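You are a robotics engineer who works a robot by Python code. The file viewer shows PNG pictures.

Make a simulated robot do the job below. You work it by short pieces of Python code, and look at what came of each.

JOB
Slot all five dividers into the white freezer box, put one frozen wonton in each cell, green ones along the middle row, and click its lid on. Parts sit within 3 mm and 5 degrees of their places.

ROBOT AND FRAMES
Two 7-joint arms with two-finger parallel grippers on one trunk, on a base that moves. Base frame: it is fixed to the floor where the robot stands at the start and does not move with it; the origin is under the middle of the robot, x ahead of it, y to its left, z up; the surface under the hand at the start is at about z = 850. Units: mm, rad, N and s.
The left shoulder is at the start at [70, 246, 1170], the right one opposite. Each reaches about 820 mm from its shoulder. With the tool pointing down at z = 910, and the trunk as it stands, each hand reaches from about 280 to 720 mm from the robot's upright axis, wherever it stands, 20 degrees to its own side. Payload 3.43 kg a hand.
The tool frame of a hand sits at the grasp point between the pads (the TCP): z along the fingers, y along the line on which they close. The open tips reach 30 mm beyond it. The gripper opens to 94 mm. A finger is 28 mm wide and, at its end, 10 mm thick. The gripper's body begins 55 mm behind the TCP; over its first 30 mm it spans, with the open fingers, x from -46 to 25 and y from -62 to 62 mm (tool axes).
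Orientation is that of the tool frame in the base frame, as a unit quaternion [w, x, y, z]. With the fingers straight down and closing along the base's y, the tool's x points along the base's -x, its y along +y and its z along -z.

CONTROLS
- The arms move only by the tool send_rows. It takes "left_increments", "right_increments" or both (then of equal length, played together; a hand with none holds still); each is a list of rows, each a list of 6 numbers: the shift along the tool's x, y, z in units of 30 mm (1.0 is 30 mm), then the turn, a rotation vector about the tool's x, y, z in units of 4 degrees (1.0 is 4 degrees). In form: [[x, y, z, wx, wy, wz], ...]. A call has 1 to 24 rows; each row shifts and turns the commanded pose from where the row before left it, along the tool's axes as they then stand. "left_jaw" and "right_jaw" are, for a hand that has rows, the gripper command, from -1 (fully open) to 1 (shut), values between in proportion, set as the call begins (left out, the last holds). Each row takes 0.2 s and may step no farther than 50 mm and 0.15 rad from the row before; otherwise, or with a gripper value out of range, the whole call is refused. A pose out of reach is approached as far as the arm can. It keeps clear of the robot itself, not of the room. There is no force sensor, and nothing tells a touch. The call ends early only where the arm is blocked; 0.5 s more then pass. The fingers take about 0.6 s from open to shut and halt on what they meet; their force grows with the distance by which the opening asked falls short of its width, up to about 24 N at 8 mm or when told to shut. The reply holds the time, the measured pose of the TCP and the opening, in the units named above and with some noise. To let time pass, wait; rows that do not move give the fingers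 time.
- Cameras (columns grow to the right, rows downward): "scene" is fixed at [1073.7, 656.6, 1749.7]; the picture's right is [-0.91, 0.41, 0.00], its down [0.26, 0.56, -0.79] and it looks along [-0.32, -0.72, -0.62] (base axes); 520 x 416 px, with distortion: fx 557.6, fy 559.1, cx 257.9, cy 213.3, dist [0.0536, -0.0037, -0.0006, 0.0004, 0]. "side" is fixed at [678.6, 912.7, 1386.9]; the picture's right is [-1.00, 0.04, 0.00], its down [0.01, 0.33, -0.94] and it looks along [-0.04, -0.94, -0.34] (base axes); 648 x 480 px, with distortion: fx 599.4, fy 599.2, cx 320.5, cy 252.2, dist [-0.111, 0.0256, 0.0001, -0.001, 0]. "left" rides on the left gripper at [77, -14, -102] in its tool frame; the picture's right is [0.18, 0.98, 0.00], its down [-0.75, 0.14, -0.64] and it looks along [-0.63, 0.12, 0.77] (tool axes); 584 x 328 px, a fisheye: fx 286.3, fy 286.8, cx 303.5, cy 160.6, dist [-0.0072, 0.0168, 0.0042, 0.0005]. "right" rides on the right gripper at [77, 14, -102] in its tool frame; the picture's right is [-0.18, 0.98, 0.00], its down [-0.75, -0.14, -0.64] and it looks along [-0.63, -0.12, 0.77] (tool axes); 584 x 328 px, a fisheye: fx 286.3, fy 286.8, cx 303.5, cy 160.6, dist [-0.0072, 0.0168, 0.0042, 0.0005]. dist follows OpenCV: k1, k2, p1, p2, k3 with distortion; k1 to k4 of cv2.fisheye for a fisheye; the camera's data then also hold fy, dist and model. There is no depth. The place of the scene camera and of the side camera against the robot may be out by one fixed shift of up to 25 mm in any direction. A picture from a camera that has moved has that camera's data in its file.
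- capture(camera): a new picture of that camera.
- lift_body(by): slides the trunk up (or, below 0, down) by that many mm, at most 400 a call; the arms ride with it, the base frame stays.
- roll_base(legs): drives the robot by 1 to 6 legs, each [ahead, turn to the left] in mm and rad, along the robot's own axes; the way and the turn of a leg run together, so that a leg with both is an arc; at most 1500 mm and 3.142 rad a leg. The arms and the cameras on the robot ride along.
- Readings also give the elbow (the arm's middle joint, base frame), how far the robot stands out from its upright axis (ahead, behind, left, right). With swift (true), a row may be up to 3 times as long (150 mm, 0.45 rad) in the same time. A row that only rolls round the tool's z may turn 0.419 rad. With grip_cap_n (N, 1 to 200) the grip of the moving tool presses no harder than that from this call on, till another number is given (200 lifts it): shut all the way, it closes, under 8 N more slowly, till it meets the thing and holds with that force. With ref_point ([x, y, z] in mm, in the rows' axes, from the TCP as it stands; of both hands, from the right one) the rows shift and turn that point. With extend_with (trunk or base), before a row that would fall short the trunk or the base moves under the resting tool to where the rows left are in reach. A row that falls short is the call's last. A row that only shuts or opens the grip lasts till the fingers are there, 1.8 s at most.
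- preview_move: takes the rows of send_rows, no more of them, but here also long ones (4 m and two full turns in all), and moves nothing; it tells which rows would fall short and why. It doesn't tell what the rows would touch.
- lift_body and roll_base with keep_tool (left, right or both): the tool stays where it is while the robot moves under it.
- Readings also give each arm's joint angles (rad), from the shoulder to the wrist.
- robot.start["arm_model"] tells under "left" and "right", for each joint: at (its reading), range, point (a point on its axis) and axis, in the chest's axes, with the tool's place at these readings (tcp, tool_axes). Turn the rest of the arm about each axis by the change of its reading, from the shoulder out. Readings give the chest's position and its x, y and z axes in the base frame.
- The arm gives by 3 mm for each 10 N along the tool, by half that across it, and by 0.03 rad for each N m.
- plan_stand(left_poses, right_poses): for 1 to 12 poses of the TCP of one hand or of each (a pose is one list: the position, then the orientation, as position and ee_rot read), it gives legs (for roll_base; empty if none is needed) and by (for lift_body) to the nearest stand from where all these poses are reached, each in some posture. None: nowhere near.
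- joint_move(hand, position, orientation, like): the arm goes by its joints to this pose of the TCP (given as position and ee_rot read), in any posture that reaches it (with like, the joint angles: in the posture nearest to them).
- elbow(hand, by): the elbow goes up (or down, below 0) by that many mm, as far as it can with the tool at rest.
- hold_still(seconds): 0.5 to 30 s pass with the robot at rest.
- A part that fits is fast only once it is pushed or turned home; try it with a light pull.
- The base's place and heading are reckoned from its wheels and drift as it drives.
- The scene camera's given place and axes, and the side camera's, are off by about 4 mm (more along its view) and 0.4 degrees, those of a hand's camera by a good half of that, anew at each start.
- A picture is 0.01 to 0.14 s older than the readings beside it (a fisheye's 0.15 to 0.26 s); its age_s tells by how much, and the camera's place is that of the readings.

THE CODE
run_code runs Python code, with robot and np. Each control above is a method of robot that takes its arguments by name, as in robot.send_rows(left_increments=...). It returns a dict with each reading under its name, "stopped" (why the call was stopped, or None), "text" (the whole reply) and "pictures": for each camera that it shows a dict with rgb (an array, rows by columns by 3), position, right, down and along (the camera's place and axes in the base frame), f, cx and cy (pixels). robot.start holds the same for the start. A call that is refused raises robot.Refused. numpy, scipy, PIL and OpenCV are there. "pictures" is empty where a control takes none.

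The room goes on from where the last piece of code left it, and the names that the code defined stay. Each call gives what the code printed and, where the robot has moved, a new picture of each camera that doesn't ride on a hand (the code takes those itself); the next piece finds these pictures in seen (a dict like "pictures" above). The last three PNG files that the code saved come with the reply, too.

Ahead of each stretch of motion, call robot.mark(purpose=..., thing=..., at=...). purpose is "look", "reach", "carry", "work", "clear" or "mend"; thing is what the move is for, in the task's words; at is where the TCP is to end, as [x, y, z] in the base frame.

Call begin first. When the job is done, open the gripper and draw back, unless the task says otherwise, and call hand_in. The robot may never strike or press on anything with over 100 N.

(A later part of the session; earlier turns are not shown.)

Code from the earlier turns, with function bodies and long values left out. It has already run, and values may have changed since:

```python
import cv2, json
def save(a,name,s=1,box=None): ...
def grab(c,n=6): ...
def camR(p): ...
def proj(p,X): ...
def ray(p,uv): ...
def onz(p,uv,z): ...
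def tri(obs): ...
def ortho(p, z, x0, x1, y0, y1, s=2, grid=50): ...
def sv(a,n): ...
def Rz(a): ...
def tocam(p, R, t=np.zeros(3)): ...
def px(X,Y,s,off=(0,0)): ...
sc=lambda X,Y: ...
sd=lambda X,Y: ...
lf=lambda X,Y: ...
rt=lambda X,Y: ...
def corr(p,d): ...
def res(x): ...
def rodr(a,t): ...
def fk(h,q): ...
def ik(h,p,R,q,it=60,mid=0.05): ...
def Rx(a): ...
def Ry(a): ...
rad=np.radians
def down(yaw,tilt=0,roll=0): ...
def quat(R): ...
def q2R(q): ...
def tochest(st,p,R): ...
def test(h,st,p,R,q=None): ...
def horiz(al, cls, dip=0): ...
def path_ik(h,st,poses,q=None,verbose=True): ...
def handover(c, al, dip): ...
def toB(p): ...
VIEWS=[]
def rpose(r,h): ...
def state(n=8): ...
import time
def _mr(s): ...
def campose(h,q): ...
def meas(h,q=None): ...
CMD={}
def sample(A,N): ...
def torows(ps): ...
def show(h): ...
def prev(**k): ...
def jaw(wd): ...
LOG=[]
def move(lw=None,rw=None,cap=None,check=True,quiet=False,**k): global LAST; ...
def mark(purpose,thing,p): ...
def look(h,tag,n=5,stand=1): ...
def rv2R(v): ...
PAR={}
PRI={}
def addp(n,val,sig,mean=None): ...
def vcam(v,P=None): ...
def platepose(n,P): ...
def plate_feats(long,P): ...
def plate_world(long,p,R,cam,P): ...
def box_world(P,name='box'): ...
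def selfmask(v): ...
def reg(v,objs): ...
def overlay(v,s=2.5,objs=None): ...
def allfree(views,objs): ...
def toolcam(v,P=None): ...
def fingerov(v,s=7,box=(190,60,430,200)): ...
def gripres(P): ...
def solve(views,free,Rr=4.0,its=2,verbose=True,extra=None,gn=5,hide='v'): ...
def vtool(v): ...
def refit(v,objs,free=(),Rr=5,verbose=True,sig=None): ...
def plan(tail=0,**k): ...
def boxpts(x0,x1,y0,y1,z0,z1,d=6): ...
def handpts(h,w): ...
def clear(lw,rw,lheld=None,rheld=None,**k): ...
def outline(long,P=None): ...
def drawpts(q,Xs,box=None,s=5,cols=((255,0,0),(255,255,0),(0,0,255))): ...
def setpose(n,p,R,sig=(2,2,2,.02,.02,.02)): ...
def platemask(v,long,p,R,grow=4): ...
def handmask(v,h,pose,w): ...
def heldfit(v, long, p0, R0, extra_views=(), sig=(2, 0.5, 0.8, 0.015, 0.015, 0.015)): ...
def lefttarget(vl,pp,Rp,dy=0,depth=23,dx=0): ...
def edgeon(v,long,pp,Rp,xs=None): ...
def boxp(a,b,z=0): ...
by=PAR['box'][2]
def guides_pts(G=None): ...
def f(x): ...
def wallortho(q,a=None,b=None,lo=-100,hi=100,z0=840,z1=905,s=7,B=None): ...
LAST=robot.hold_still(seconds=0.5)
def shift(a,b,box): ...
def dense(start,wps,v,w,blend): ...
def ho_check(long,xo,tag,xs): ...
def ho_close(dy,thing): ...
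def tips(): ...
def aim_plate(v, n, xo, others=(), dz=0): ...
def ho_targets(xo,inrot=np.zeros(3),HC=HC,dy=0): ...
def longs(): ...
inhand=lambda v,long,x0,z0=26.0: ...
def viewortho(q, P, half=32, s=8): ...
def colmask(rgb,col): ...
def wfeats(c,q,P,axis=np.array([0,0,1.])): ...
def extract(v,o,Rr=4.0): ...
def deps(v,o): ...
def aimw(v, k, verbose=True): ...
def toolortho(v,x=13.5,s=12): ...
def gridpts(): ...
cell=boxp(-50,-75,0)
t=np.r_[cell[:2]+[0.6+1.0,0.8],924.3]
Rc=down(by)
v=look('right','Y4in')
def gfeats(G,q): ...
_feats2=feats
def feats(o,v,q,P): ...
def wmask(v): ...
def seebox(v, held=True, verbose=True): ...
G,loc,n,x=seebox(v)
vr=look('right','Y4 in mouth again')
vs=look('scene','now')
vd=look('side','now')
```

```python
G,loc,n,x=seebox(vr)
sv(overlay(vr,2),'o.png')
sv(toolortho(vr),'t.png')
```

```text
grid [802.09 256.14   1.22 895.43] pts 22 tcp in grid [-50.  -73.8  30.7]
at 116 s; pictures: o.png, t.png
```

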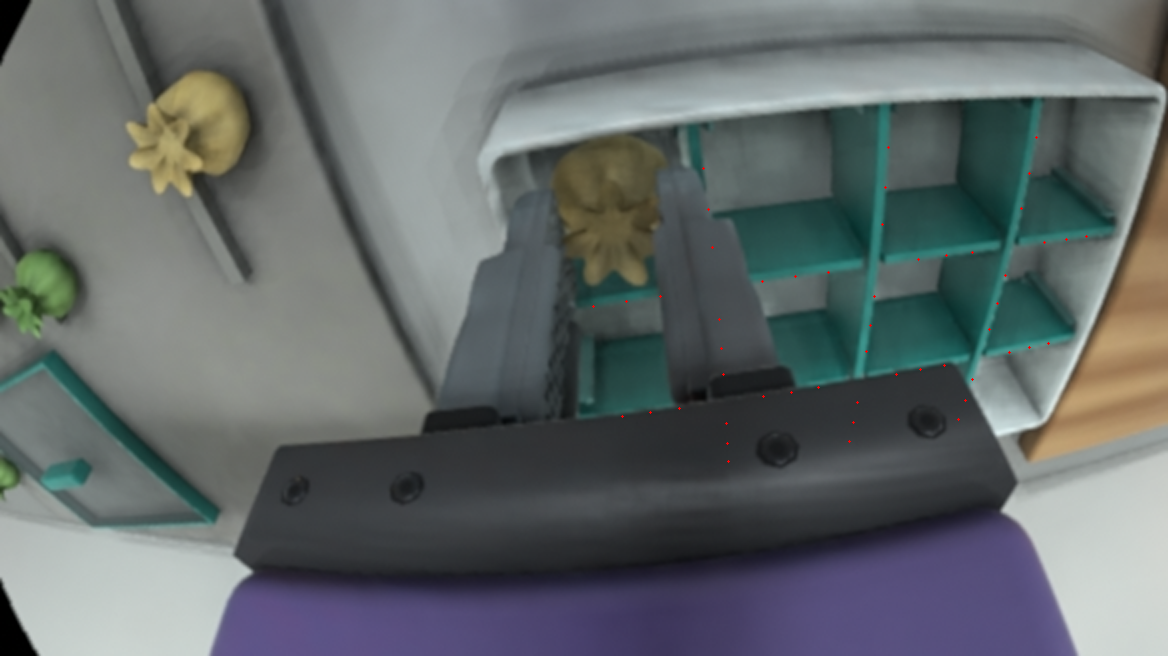

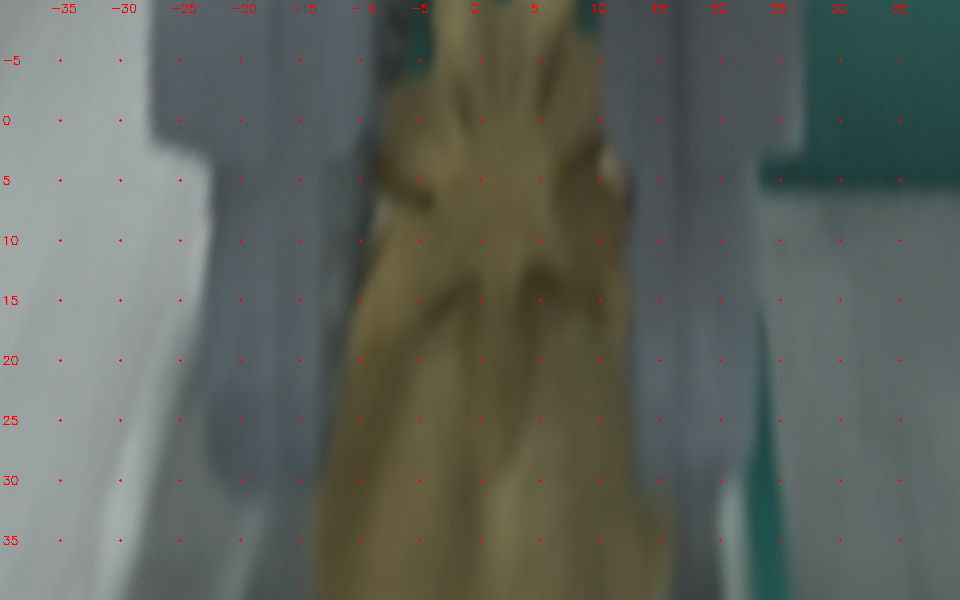

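```python
c,R=CMD['right']
tgt=c+Rz(rad(1.2))@np.array([-0.4,-1.7,0])+[0,0,-6.0]
mark('carry','first yellow wonton into its cell',tgt)
move(right=[(np.r_[tgt[:2],c[2]-1],R,None,1),(tgt,R,None,1.5)],blend=.6,tail=1,check=False)
v=look('right','Y4 low'); G,loc,n,x=seebox(v)
save(v['p']['rgb'],'r.png',4,(200,30,420,200))
```

```text
t 117.4 chest z 1168.3
right at [754.3 179.3 921.4] meas-cmd [ 0.1 -1.   3.1] rot [ 0.04 -0.23  0.08] w 24.5 q [1.93, -0.098, 0.904, 1.253, -0.59, -1.276, 1.461]
grid [802.16 256.59   1.14 895.54] pts 25 tcp in grid [-49.4 -76.3  25.8]
at 117 s; pictures: scene, side, r.png
```

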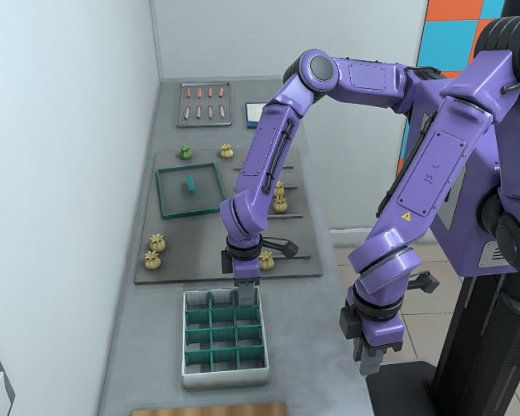

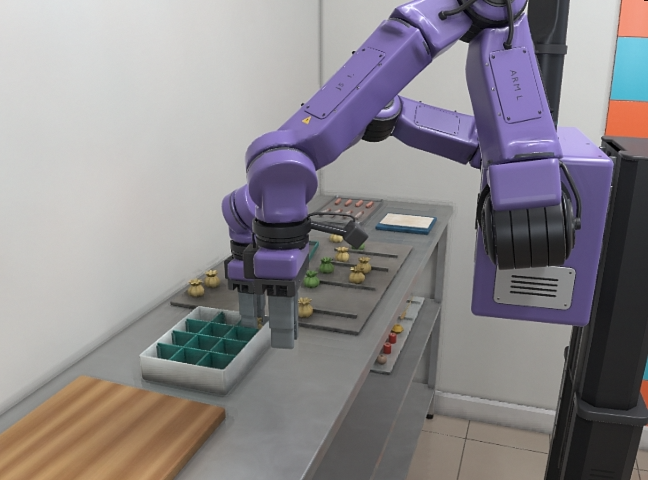

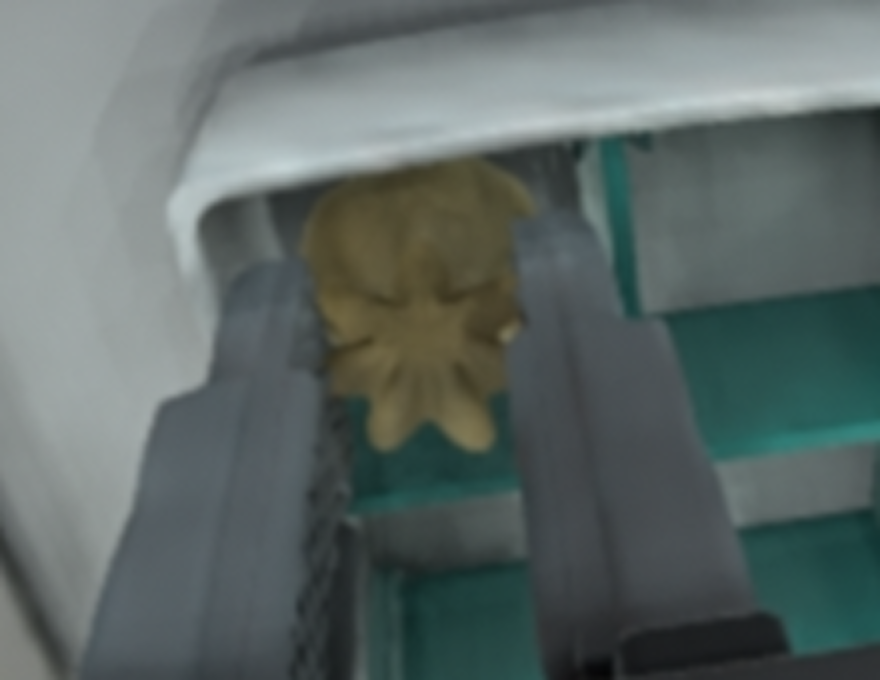

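```python
c,R=CMD['right']
mark('clear','first yellow wonton',c+[0,0,45])
move(right=[(c+[0,0.4,0],R,None,1)],rw=27.7,blend=.2,tail=1,check=False)
v=look('right','Y4 released'); G,loc,n,x=seebox(v)
save(v['p']['rgb'],'r.png',4,(200,30,420,200))
```

```text
t 118.2 chest z 1168.3
right at [753.5 180.1 920.1] meas-cmd [-0.6 -0.6  1.8] rot [-0.03 -0.24  0.09] w 27.5 q [1.929, -0.099, 0.904, 1.251, -0.588, -1.276, 1.461]
grid [801.86 256.89   1.22 895.26] pts 23 tcp in grid [-49.9 -75.7  24.9]
at 118 s; pictures: scene, side, r.png
```

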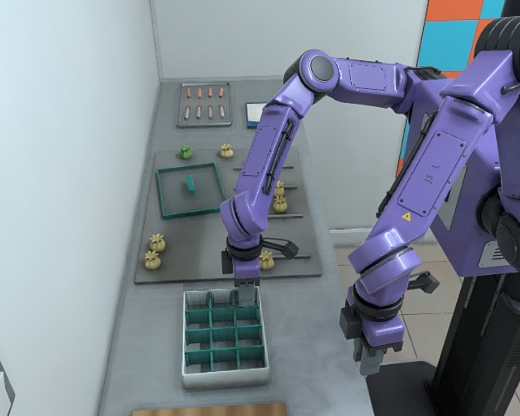

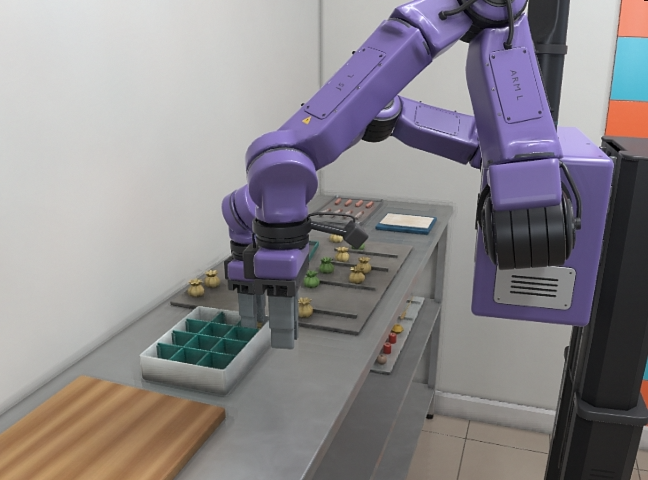

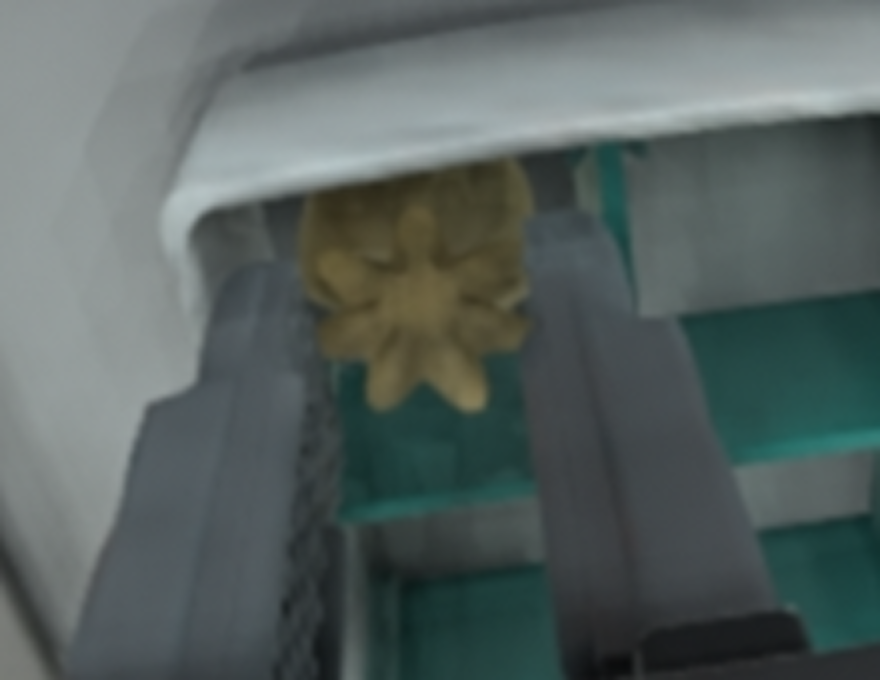

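```python
OFFR=np.array([-0.8,-0.8,1.8])   # true - cmd of the right hand
def to_hover(k,R,zh=946,via=None,thing='wonton',lift=True,**kw):
    c,R0=CMD['right']; W=PAR['W'+k]; p=np.r_[W[:2]-OFFR[:2],zh]
    mark('reach',thing,np.r_[W[:2],915])
    wps=[]
    if lift: wps+=[(c+[0,0,12],R0,14),(np.r_[c[:2],zh+6],R0,25)]
    wps+=(via or [])+[(p,R)]
    move(right=wps,tail=1,blend=1.5,**kw); time.sleep(.3)
    v=look('right','hover '+k); xy,n,x=aimw(v,k)
    return v,xy,n,x
Rw=CMD['right'][1]
v,xy,n,x=to_hover('Y5',Rw,thing='second yellow wonton',rw=24.5)
print(xy,CMD['right'][0])
sv(overlay(x,2),'o.png')
```

```text
13 rows: every row is in reach
t 121.1 chest z 1170.4
right at [ 647.5 -153.1  946.6] meas-cmd [-1.3 -0.2  0.6] rot [ 0.1  -0.28  0.12] w 24.4 q [2.574, 0.983, 0.36, 2.276, -1.012, -1.227, 1.295]
Y5 seen [ 647.4 -155.2  860.1] moved [-0.6 -1.5] pts 20 rel [ -0.1  -2.2 -86.5]
[ 648.68 -155.05] [ 648.77 -152.9   946.  ]
at 121 s; pictures: scene, side, o.png
```

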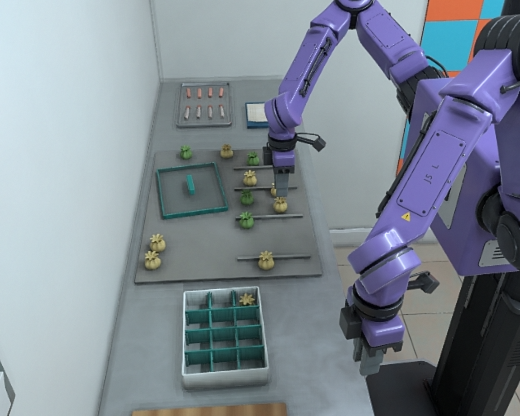

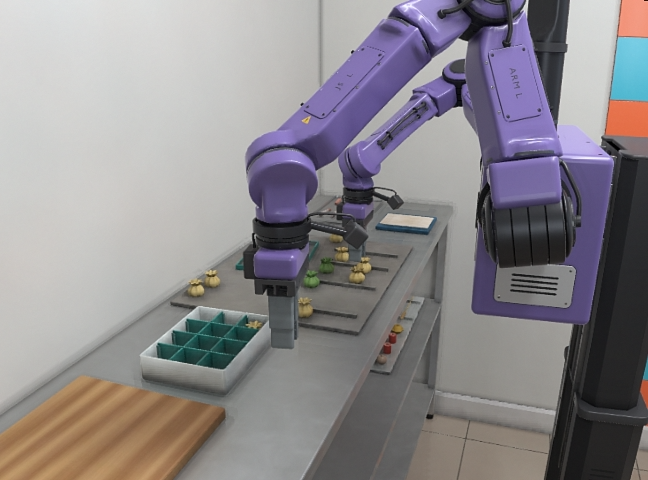

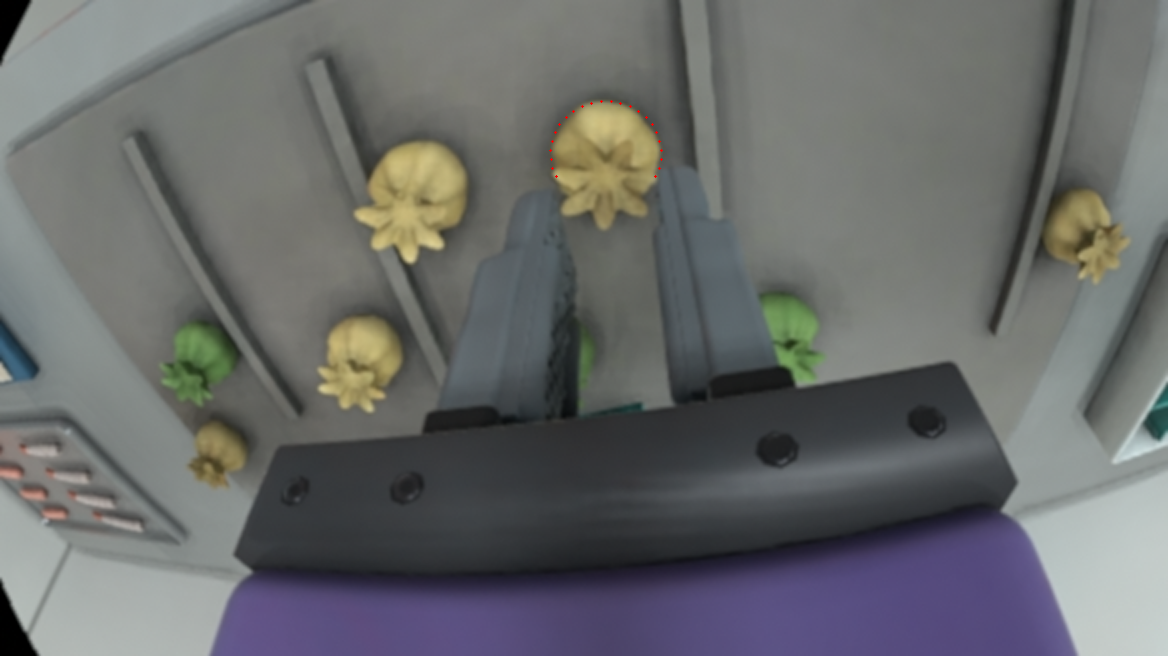

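```python
def grip(xy,z=913.2,w=42):
    c,R=CMD['right']
    move(right=[(np.r_[xy,c[2]-12],R,14),(np.r_[xy,z],R,16)],rw=w,blend=1.2,tail=1,check=False,quiet=True)
    v0=look('right','around'); 
    return v0
def shut():
    r=robot.send_rows(right_increments=[[0]*6],right_jaw=1,grip_cap_n=8)
    global LAST; LAST=r
    print('t',r['t'],'w',r['right_gripper_width'],r['stopped']); return r['right_gripper_width']
v0=grip(xy); show('right'); _,n,x0=aimw(v0,'Y5')
sv(overlay(x0,2),'o.png')
```

```text
right at [ 648.  -155.5  915.4] meas-cmd [-0.7 -0.4  2.2] rot [ 0.05 -0.18  0.12] w 42.2 q [2.468, 0.97, 0.36, 2.253, -1.121, -1.147, 1.302]
Y5 seen [ 648.  -153.2  860.1] moved [0.1 0.5] pts 18 rel [  0.    2.2 -55.3]
at 122 s; pictures: scene, side, o.png
```

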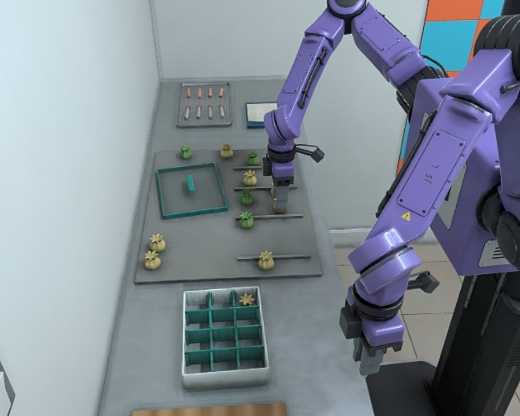

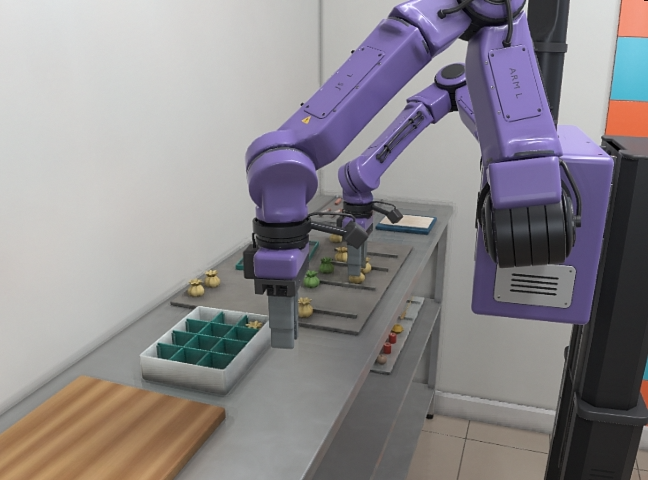

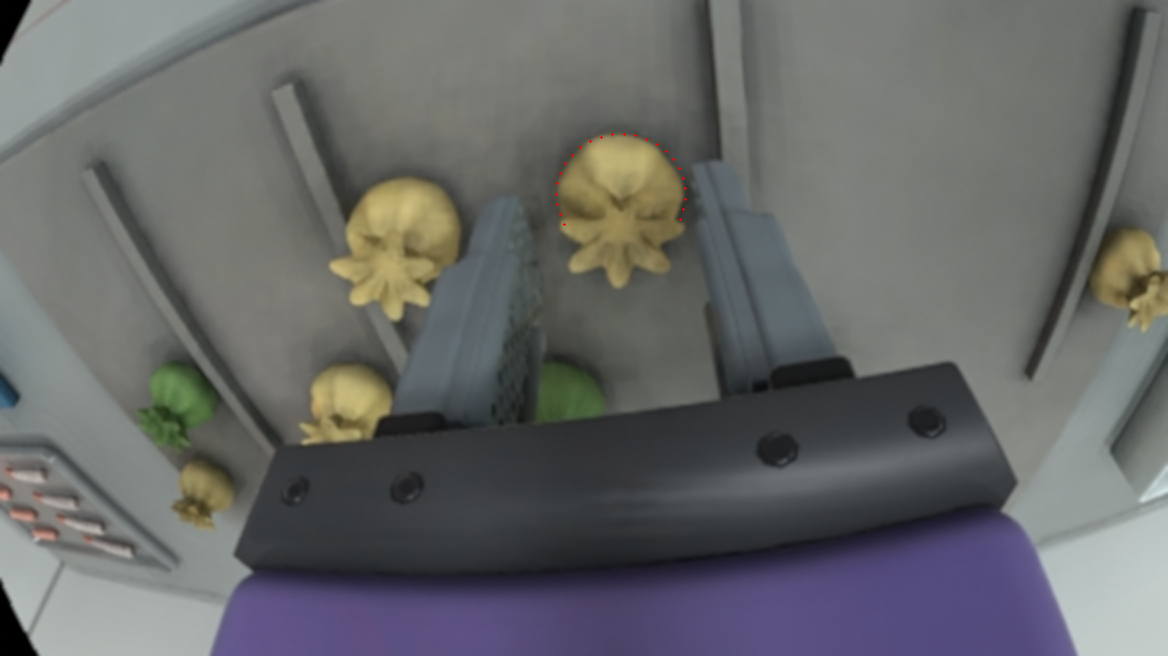

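```python
c,R=CMD['right']
move(right=[(c+[0,2.0,0],R,None,.5)],blend=.1,tail=4,rw=0,cap=8,check=False)
v=look('right','Y5 held'); save(v['p']['rgb'],'r.png',4,(200,30,420,200))
```

```text
t 123.9 chest z 1170.4
right at [ 647.7 -153.1  914.5] meas-cmd [-0.9 -0.   1.3] rot [-0.   -0.3   0.22] w 25.1 q [2.461, 0.958, 0.365, 2.253, -1.121, -1.14, 1.307]
at 124 s; pictures: scene, side, r.png
```

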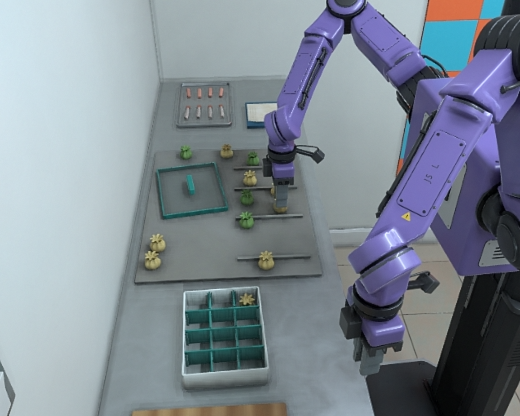

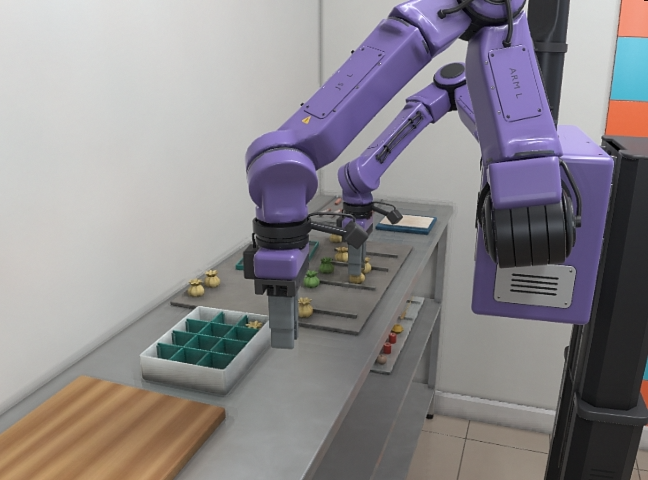

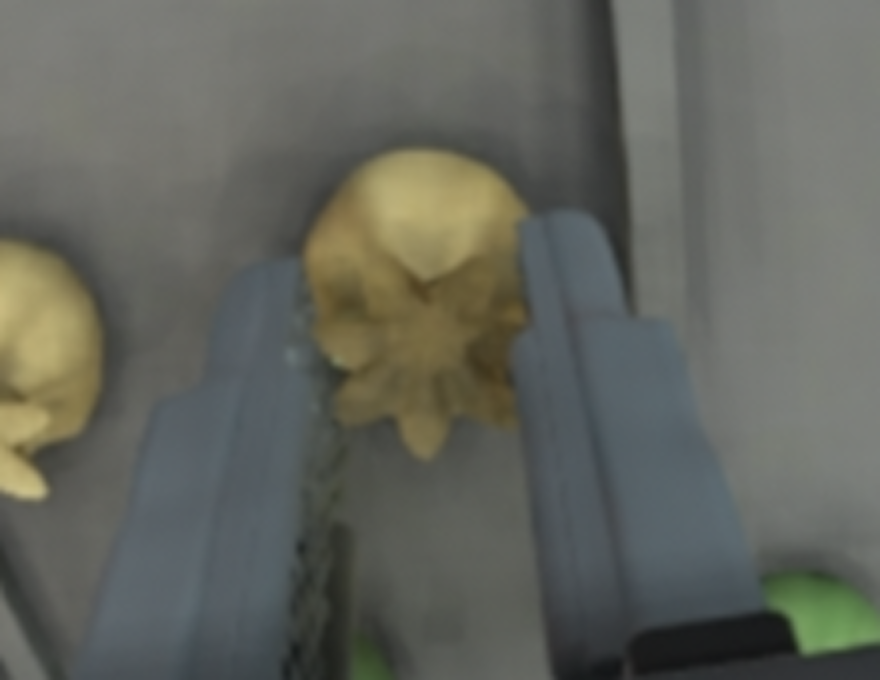

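```python
def gp(a,b,z):
    G=PAR['Grid']; return Rz(rad(G[2]))@np.array([a,b,0.])+[G[0],G[1],z]
def cellc(a,b): return (a+np.sign(a)*.6, b+(np.sign(b)*.6 if abs(b)>50 else 0))
def to_cell(a,b,thing,R=None,lift=True,via=None,zt=972,**kw):
    c,R0=CMD['right']; R=R0 if R is None else R; aa,bb=cellc(a,b); p=gp(a,bb,930)-OFFR
    mark('carry',thing,gp(a,bb,920))
    wps=[(c+[0,0,15],R0,18),(np.r_[c[:2],zt],R0,32)] if lift else []
    wps+=(via or [])+[(np.r_[p[:2],zt],R),(np.r_[p[:2],950],R,16),(p,R,13)]
    move(right=wps,tail=3,blend=1.5,**kw)
    v=look('right','cell %d %d'%(a,b)); G,loc,n,x=seebox(v)
    return v,loc,n,x
def settle(a,b,loc,depth=24.8):
    c,R=CMD['right']; aa,bb=cellc(a,b); d=Rz(rad(PAR['Grid'][2]))@np.array([a-loc[0],bb-loc[1],0]); dz=depth-loc[2]
    move(right=[(c+d+[0,0,dz*.3],R,None,.8),(c+d+[0,0,dz],R,None,1.2)],blend=.6,tail=2,check=False,quiet=True)
    v=look('right','low %d %d'%(a,b)); G,loc,n,x=seebox(v); return v,loc,n,x
v,loc,n,x=to_cell(-50,-25,'second yellow wonton into its cell')
sv(overlay(x,2),'o.png')
```

```text
20 rows: every row is in reach
t 128.0 chest z 1168.0
right at [752.5 231.8 929.9] meas-cmd [-0.7  0.2  1.7] rot [-0.04 -0.19  0.21] w 25.0 q [1.888, -0.267, 0.908, 1.033, -0.485, -1.363, 1.463]
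grid [802.85 257.4    1.28 895.13] pts 10 tcp in grid [-50.9 -24.5  34.7]
at 128 s; pictures: scene, side, o.png
```

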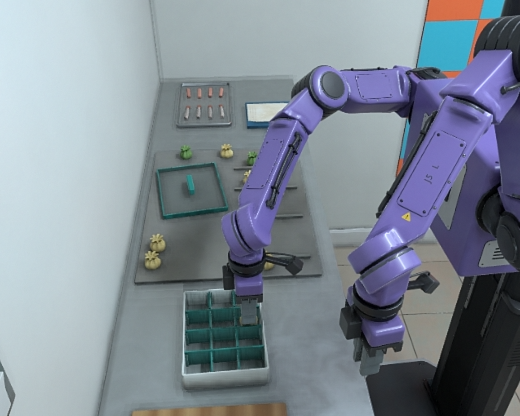

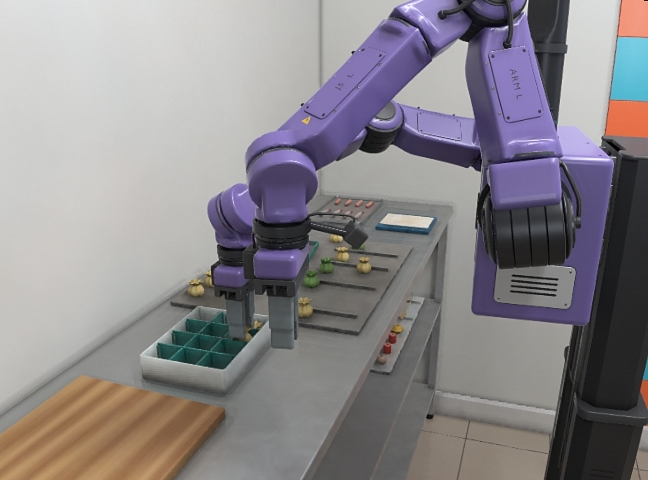

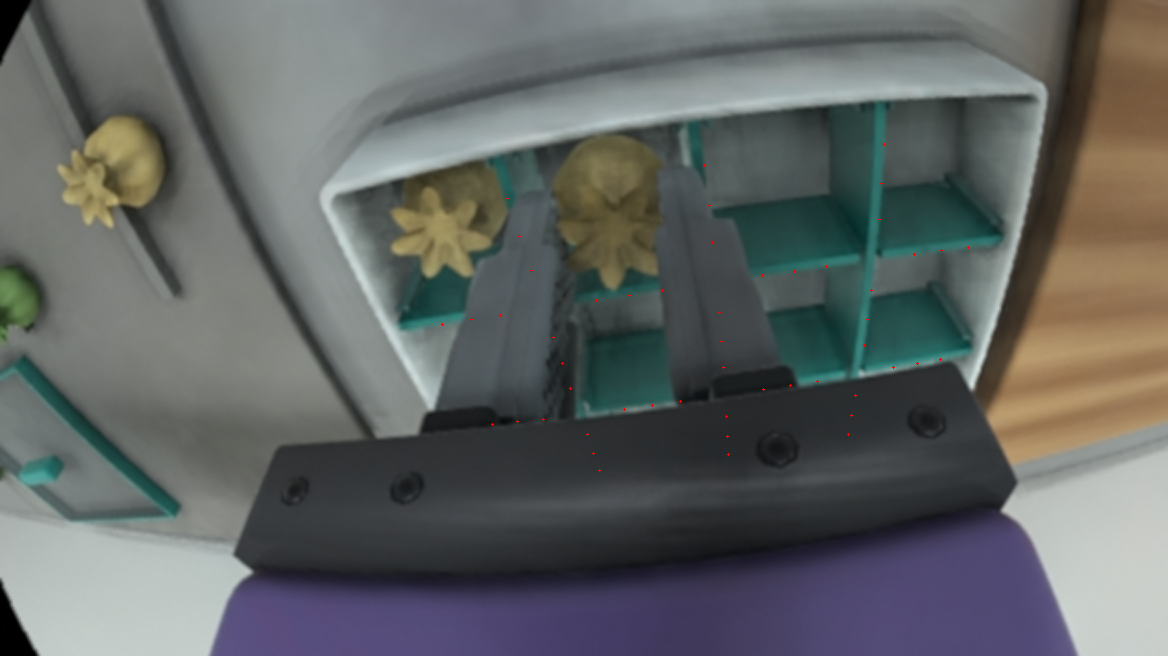

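```python
def gfeats(G,q):
    X=[];N=[]
    for a in (-25,25):
        for b0 in (-75,-25,25,75):
            for d in np.arange(-16,17,4): X.append([a,b0+d,0]); N.append([1,0,0])
    for b in (-50,0,50):
        for a0 in (-50,0,50):
            for d in np.arange(-16,17,4): X.append([a0+d,b,0]); N.append([0,1,0])
    R=Rz(rad(G[2])); X=np.array(X,float)@R.T+[G[0],G[1],G[3]]; N=np.array(N,float)@R.T
    N*=np.sign(((X-q['position'])*N).sum(1))[:,None]
    Xb,Tb,Nb,Kb=box_world({'box':np.r_[G[:3],G[3]+2.7],'boxd':PAR['boxd']})
    return np.vstack([X+N*1.2,Xb]),np.vstack([np.cross([0,0,1],N),Tb]),np.vstack([N,Nb]),np.r_[np.zeros(len(X),int),Kb]
def gridres(x):
    e=extract(x,'Grid',2.5); q=vcam(x); X,T,N,K=feats('Grid',x,q,PAR); i=e[:,0].astype(int)
    r=((proj(q,X[i])-e[:,1:3])*e[:,3:5]).sum(1)
    for nm,s in [('long',i<72),('short',(i>=72)&(i<153)),('rim',i>=153)]:
        if s.any(): print(nm,s.sum(),'med %.2f mad %.2f'%(np.median(r[s]),np.median(np.abs(r[s]))),end='; ')
    print()
G,loc,n,x=seebox(v); gridres(x)
sv(overlay(x,2),'o.png')
for vv in VIEWS[-7:]:
    if vv['cam']=='right' and 'Y4' in vv['tag']: print(vv['tag']); _,_,_,xx=seebox(vv); gridres(xx)
G,loc,n,x=seebox(v)
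```

```text
grid [802.25 257.05   1.32 896.1 ] pts 68 tcp in grid [-50.3 -24.1  33.8]
long 13 med 0.20 mad 0.20; short 19 med 0.10 mad 0.10; rim 36 med -0.05 mad 0.30; 
Y4 low
grid [802.56 256.87   1.24 895.28] pts 102 tcp in grid [-49.9 -76.5  26.1]
long 33 med 0.10 mad 0.10; short 37 med 0.00 mad 0.10; rim 31 med 0.10 mad 0.30; 
Y4 released
grid [802.15 257.07   1.24 895.04] pts 105 tcp in grid [-50.3 -75.9  25.1]
long 36 med 0.10 mad 0.10; short 36 med 0.00 mad 0.10; rim 33 med -0.10 mad 0.30; 
grid [802.24 257.05   1.32 896.11] pts 69 tcp in grid [-50.3 -24.1  33.7]
at 128 s; pictures: o.png
```

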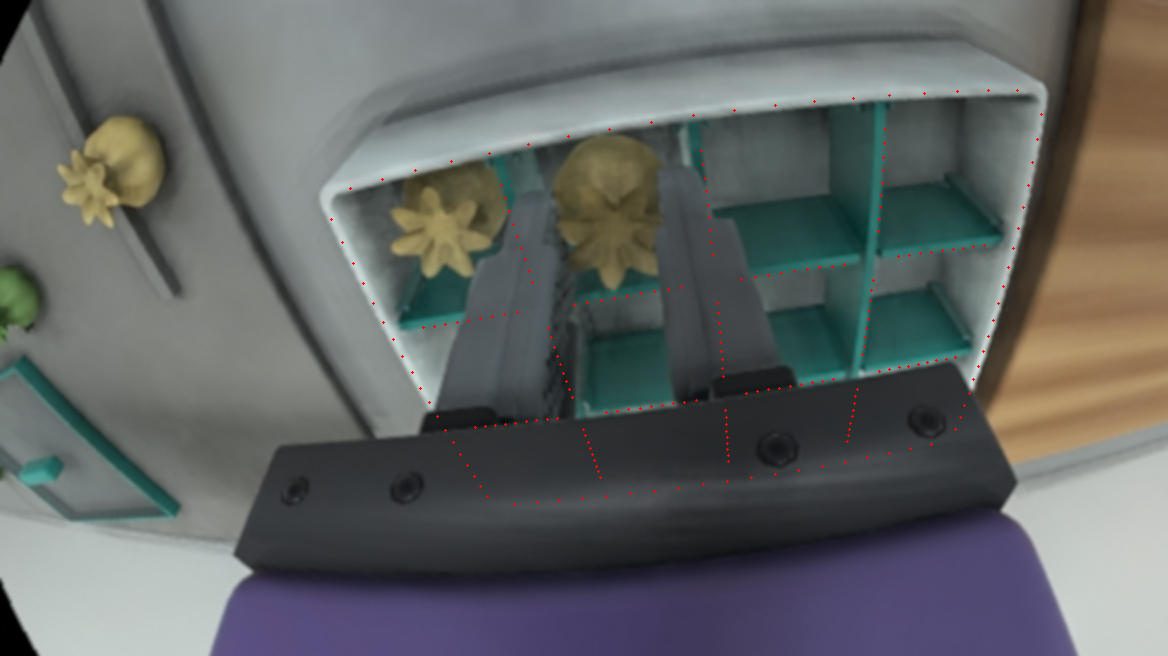

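```python
def release(thing):
    c,R=CMD['right']; w=np.mean([robot.capture(camera='right')['right_gripper_width'] for i in range(6)])
    mark('clear',thing,c+[0,0,30])
    move(right=[(c,R,None,1)],rw=w+3.2,blend=.1,tail=1,check=False,quiet=True)
    v=look('right','released'); G,loc,n,x=seebox(v); print('w',round(w,1),'->',LAST['right_gripper_width']); return v
v,loc,n,x=settle(-50,-25,loc,26.2)
if abs(loc[0]+50)<1.6 and abs(loc[1]+25)<.9 and n>30:
    v2=release('second yellow wonton')
    sv(np.hstack([cv2.resize(u['p']['rgb'][30:200,200:420],None,fx=3,fy=3,interpolation=cv2.INTER_CUBIC) for u in (v,v2)]),'r.png')
```

```text
grid [802.16 257.79   1.29 895.12] pts 68 tcp in grid [-50.4 -25.3  25.9]
Traceback (most recent call last):
  File "code85", line 8, in <module>
    v2=release('second yellow wonton')
  File "code85", line 2, in release
    c,R=CMD['right']; w=np.mean([robot.capture(camera='right')['right_gripper_width'] for i in range(6)])
                                 ~~~~~~~~~~~~~~~~~~~~~~~~~~~~~^^^^^^^^^^^^^^^^^^^^^^^
KeyError: 'right_gripper_width'
at 129 s; pictures: scene, side
```

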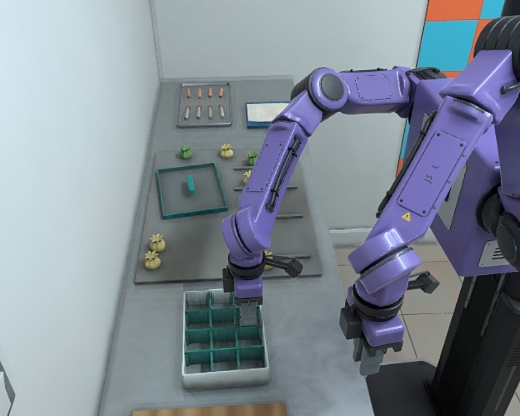

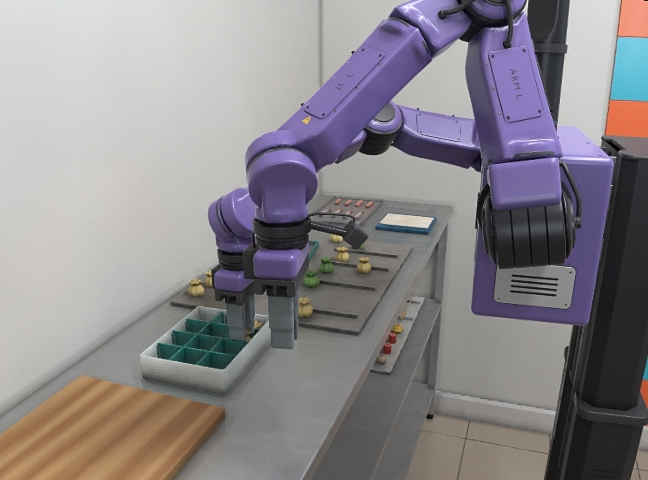

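```python
def release(thing):
    c,R=CMD['right']; w=np.mean([l[2]['right_gripper_width'] for l in LOG[-2:]])
    mark('clear',thing,c+[0,0,30])
    move(right=[(c,R,None,1)],rw=w+3.2,blend=.1,tail=2,check=False,quiet=True)
    v=look('right','released'); G,loc,n,x=seebox(v); print('w',round(w,1),'->',LAST['right_gripper_width']); return v
def pair(*vs,name='r.png'):
    sv(np.hstack([cv2.resize(u['p']['rgb'][20:200,190:430],None,fx=2.5,fy=2.5,interpolation=cv2.INTER_CUBIC) for u in vs]),name)
v2=release('second yellow wonton'); pair(v,v2)
```

```text
grid [801.93 257.75   1.34 895.15] pts 67 tcp in grid [-50.2 -24.9  26.2]
w 25.0 -> 27.4
at 130 s; pictures: scene, side, r.png
```

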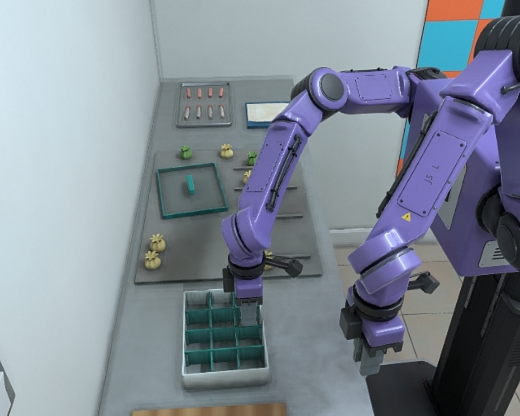

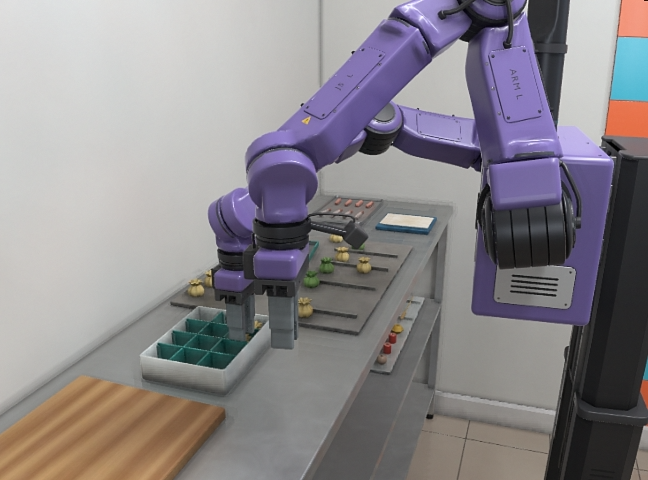

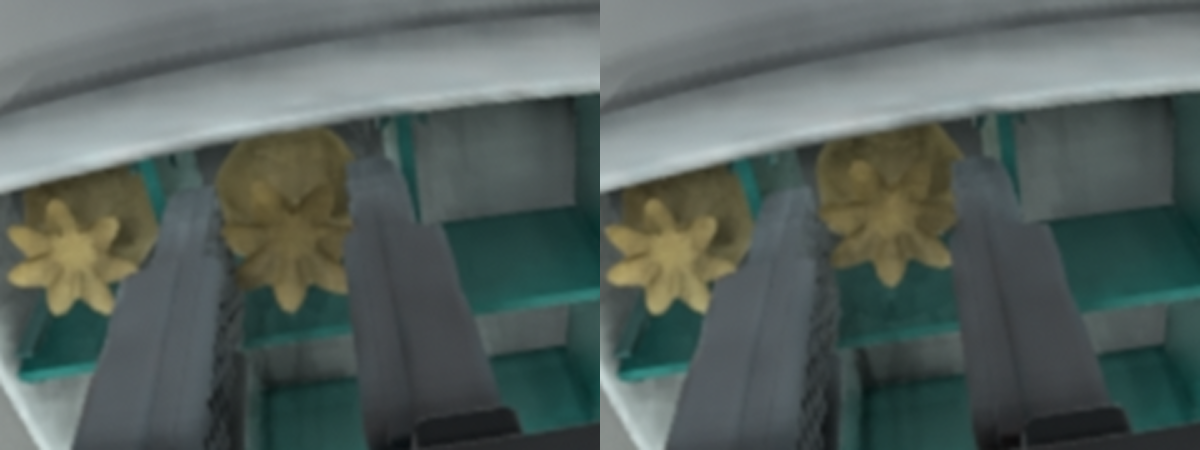

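```python
def to_hover(k,R,zh=946,via=None,thing='wonton',lift=True,zt=None,**kw):
    c,R0=CMD['right']; W=PAR['W'+k]; p=np.r_[W[:2]-OFFR[:2],zh]
    mark('reach',thing,np.r_[W[:2],915])
    wps=[]
    if lift: wps+=[(c+[0,0,10],R0,13),(np.r_[c[:2],zt or zh+4],R0,25)]
    wps+=(via or [])+[(p,R)]
    move(right=wps,tail=3,blend=1.5,**kw)
    v=look('right','hover '+k); xy,n,x=aimw(v,k)
    return v,xy,n,x
def grip(k,xy,z=913.2,w=42):
    c,R=CMD['right']
    move(right=[(np.r_[xy,c[2]-12],R,14),(np.r_[xy,z],R,16)],rw=w,blend=1.2,tail=2,check=False,quiet=True)
    v0=look('right','around '+k); xy2,n,x=aimw(v0,k); return v0,xy2,n,x
def close_on(k,xy2):
    c,R=CMD['right']; d=np.r_[xy2-c[:2],0]
    if np.abs(d).max()<.9: d*=0
    move(right=[(c+d,R,None,.5)],blend=.1,tail=4 if d.any() else 0,rw=0,cap=8,check=False,quiet=True)
    v=look('right','held '+k); print('held w',LAST['right_gripper_width'],'shift',d.round(1)); return v
v,xy,n,x=to_hover('G1',Rw,thing='first green wonton',rw=24.2)
sv(overlay(x,2),'o.png')
if n>=10 and np.linalg.norm(xy-CMD['right'][0][:2])<6:
    v0,xy2,n,x0=grip('G1',xy); sv(overlay(x0,2),'o2.png'); print(xy2-CMD['right'][0][:2])
```

```text
14 rows: every row is in reach
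t 133.1 chest z 1169.8
right at [738.  -96.5 946.6] meas-cmd [-0.9 -1.   0.6] rot [ 0.08 -0.22  0.15] w 24.2 q [2.279, 0.665, 0.607, 1.902, -0.815, -1.173, 1.199]
G1 seen [738.1 -96.  860.1] moved [0.  0.3] pts 21 rel [  0.1   0.5 -86.6]
G1 seen [738.2 -96.1 860.1] moved [0.1 0.2] pts 22 rel [ -0.4   0.  -54.8]
[-0.44  0.03]
at 134 s; pictures: scene, side, o.png, o2.png
```

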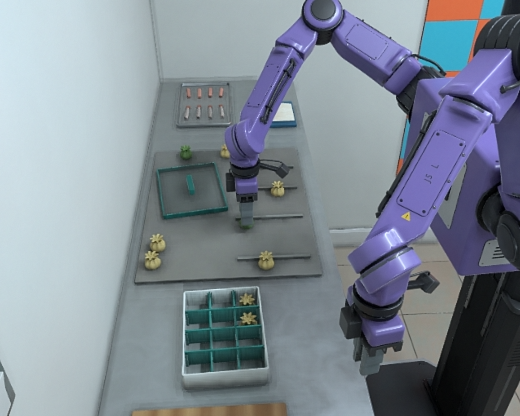

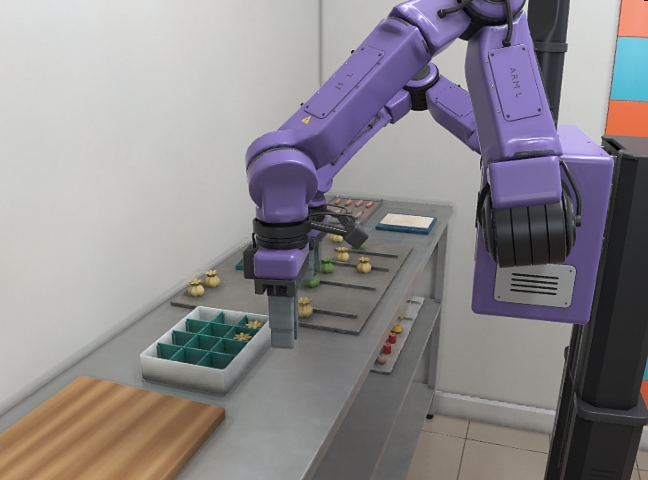

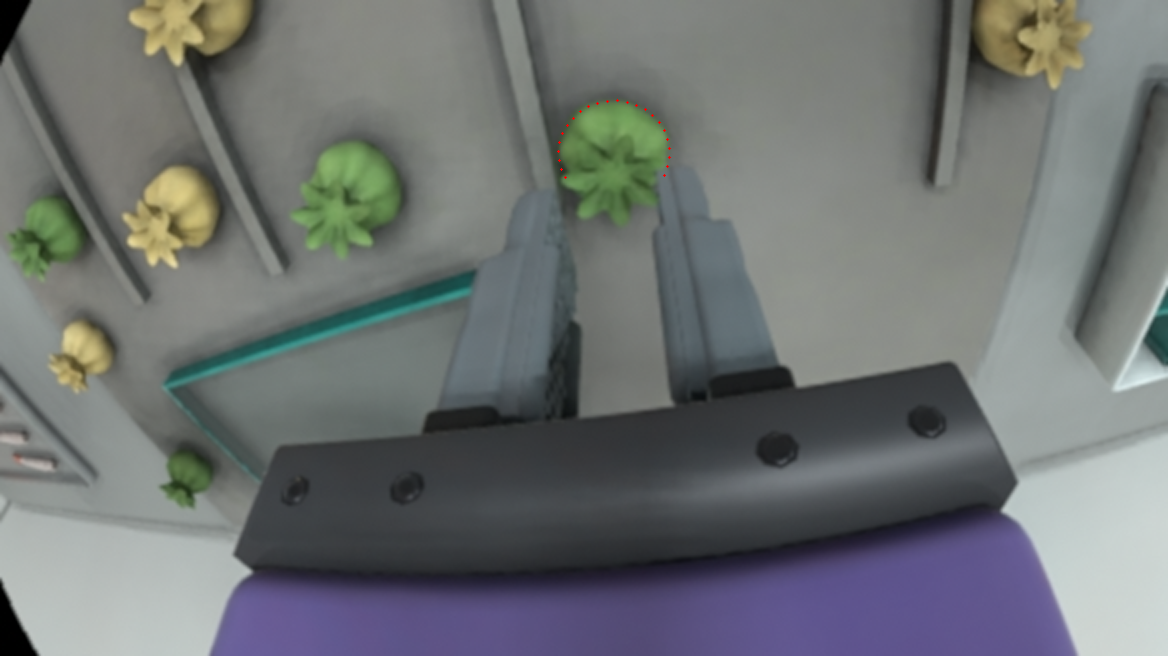

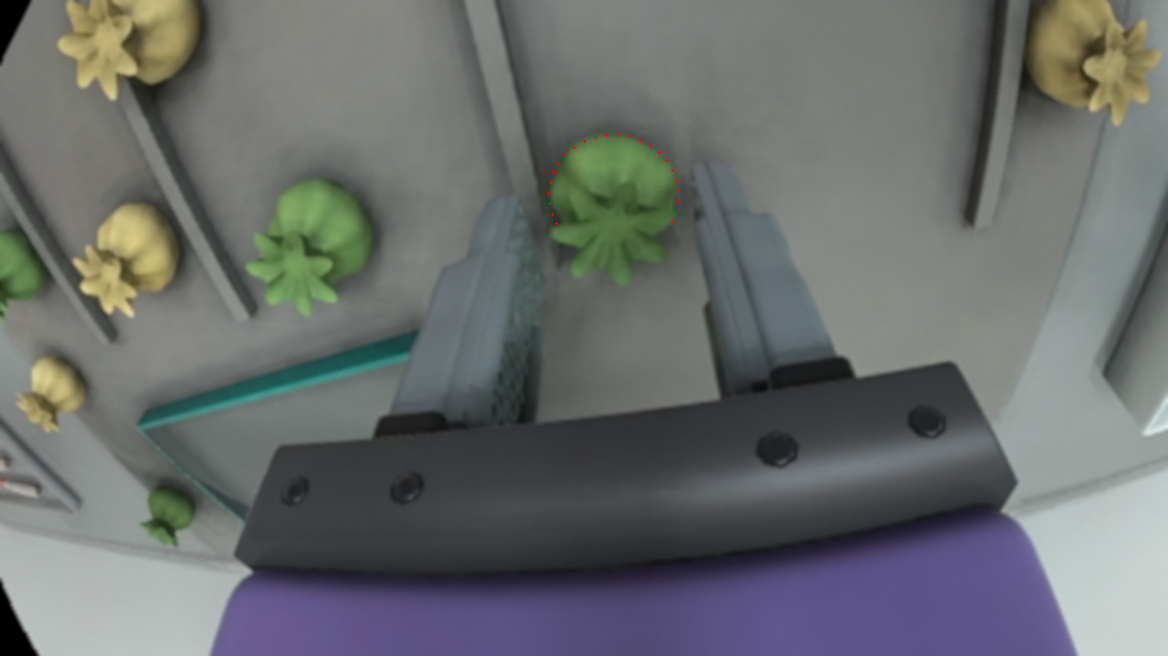

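```python
def close_on(k,xy2):
    global LAST
    c,R=CMD['right']; d=np.r_[xy2-c[:2],0]
    if np.abs(d).max()<.9:
        d*=0; r=robot.send_rows(right_increments=[[0]*6],right_jaw=1,grip_cap_n=8); LAST=r
        LOG.append((r['t'],dict(CMD),{k_:v_ for k_,v_ in r.items() if k_!='pictures'}))
    else: move(right=[(c+d,R,None,.5)],blend=.1,tail=4,rw=0,cap=8,check=False,quiet=True)
    v=look('right','held '+k); w=LAST['right_gripper_width']; print('held w',w,'shift',d.round(1)); assert 22<w<27.5; return v
def put(a,b,thing,**kw):
    v,loc,n,x=to_cell(a,b,thing+' into its cell',**kw); sv(overlay(x,2),'o.png'); aa,bb=cellc(a,b)
    assert n>30 and np.hypot(loc[0]-a,loc[1]-bb)<4.5 and 30<loc[2]<40
    v,loc,n,x=settle(a,b,loc,26.0 if abs(b)<50 else 25.0)
    assert abs(loc[0]-a)<1.8 and abs(loc[1]-bb)<1.1 and n>30 and loc[2]<27.8
    v2=release(thing); pair(v,v2)
vh=close_on('G1',xy2)
put(0,-75,'first green wonton')
```

```text
held w 25.1 shift [-0.  0.  0.]
17 rows: every row is in reach
t 139.5 chest z 1168.1
right at [803.1 181.6 929.8] meas-cmd [-1.4 -1.3  1.6] rot [ 0.09 -0.26  0.13] w 25.1 q [1.854, -0.175, 0.873, 0.965, -0.473, -1.393, 1.328]
grid [802.62 256.26   1.21 896.02] pts 128 tcp in grid [ -1.1 -74.6  33.7]
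grid [802.29 257.34   1.29 895.59] pts 126 tcp in grid [  0.5 -75.4  25. ]
grid [802.02 257.72   1.25 895.23] pts 125 tcp in grid [  0.9 -75.7  25.2]
w 25.1 -> 28.1
at 142 s; pictures: scene, side, o.png, r.png
```

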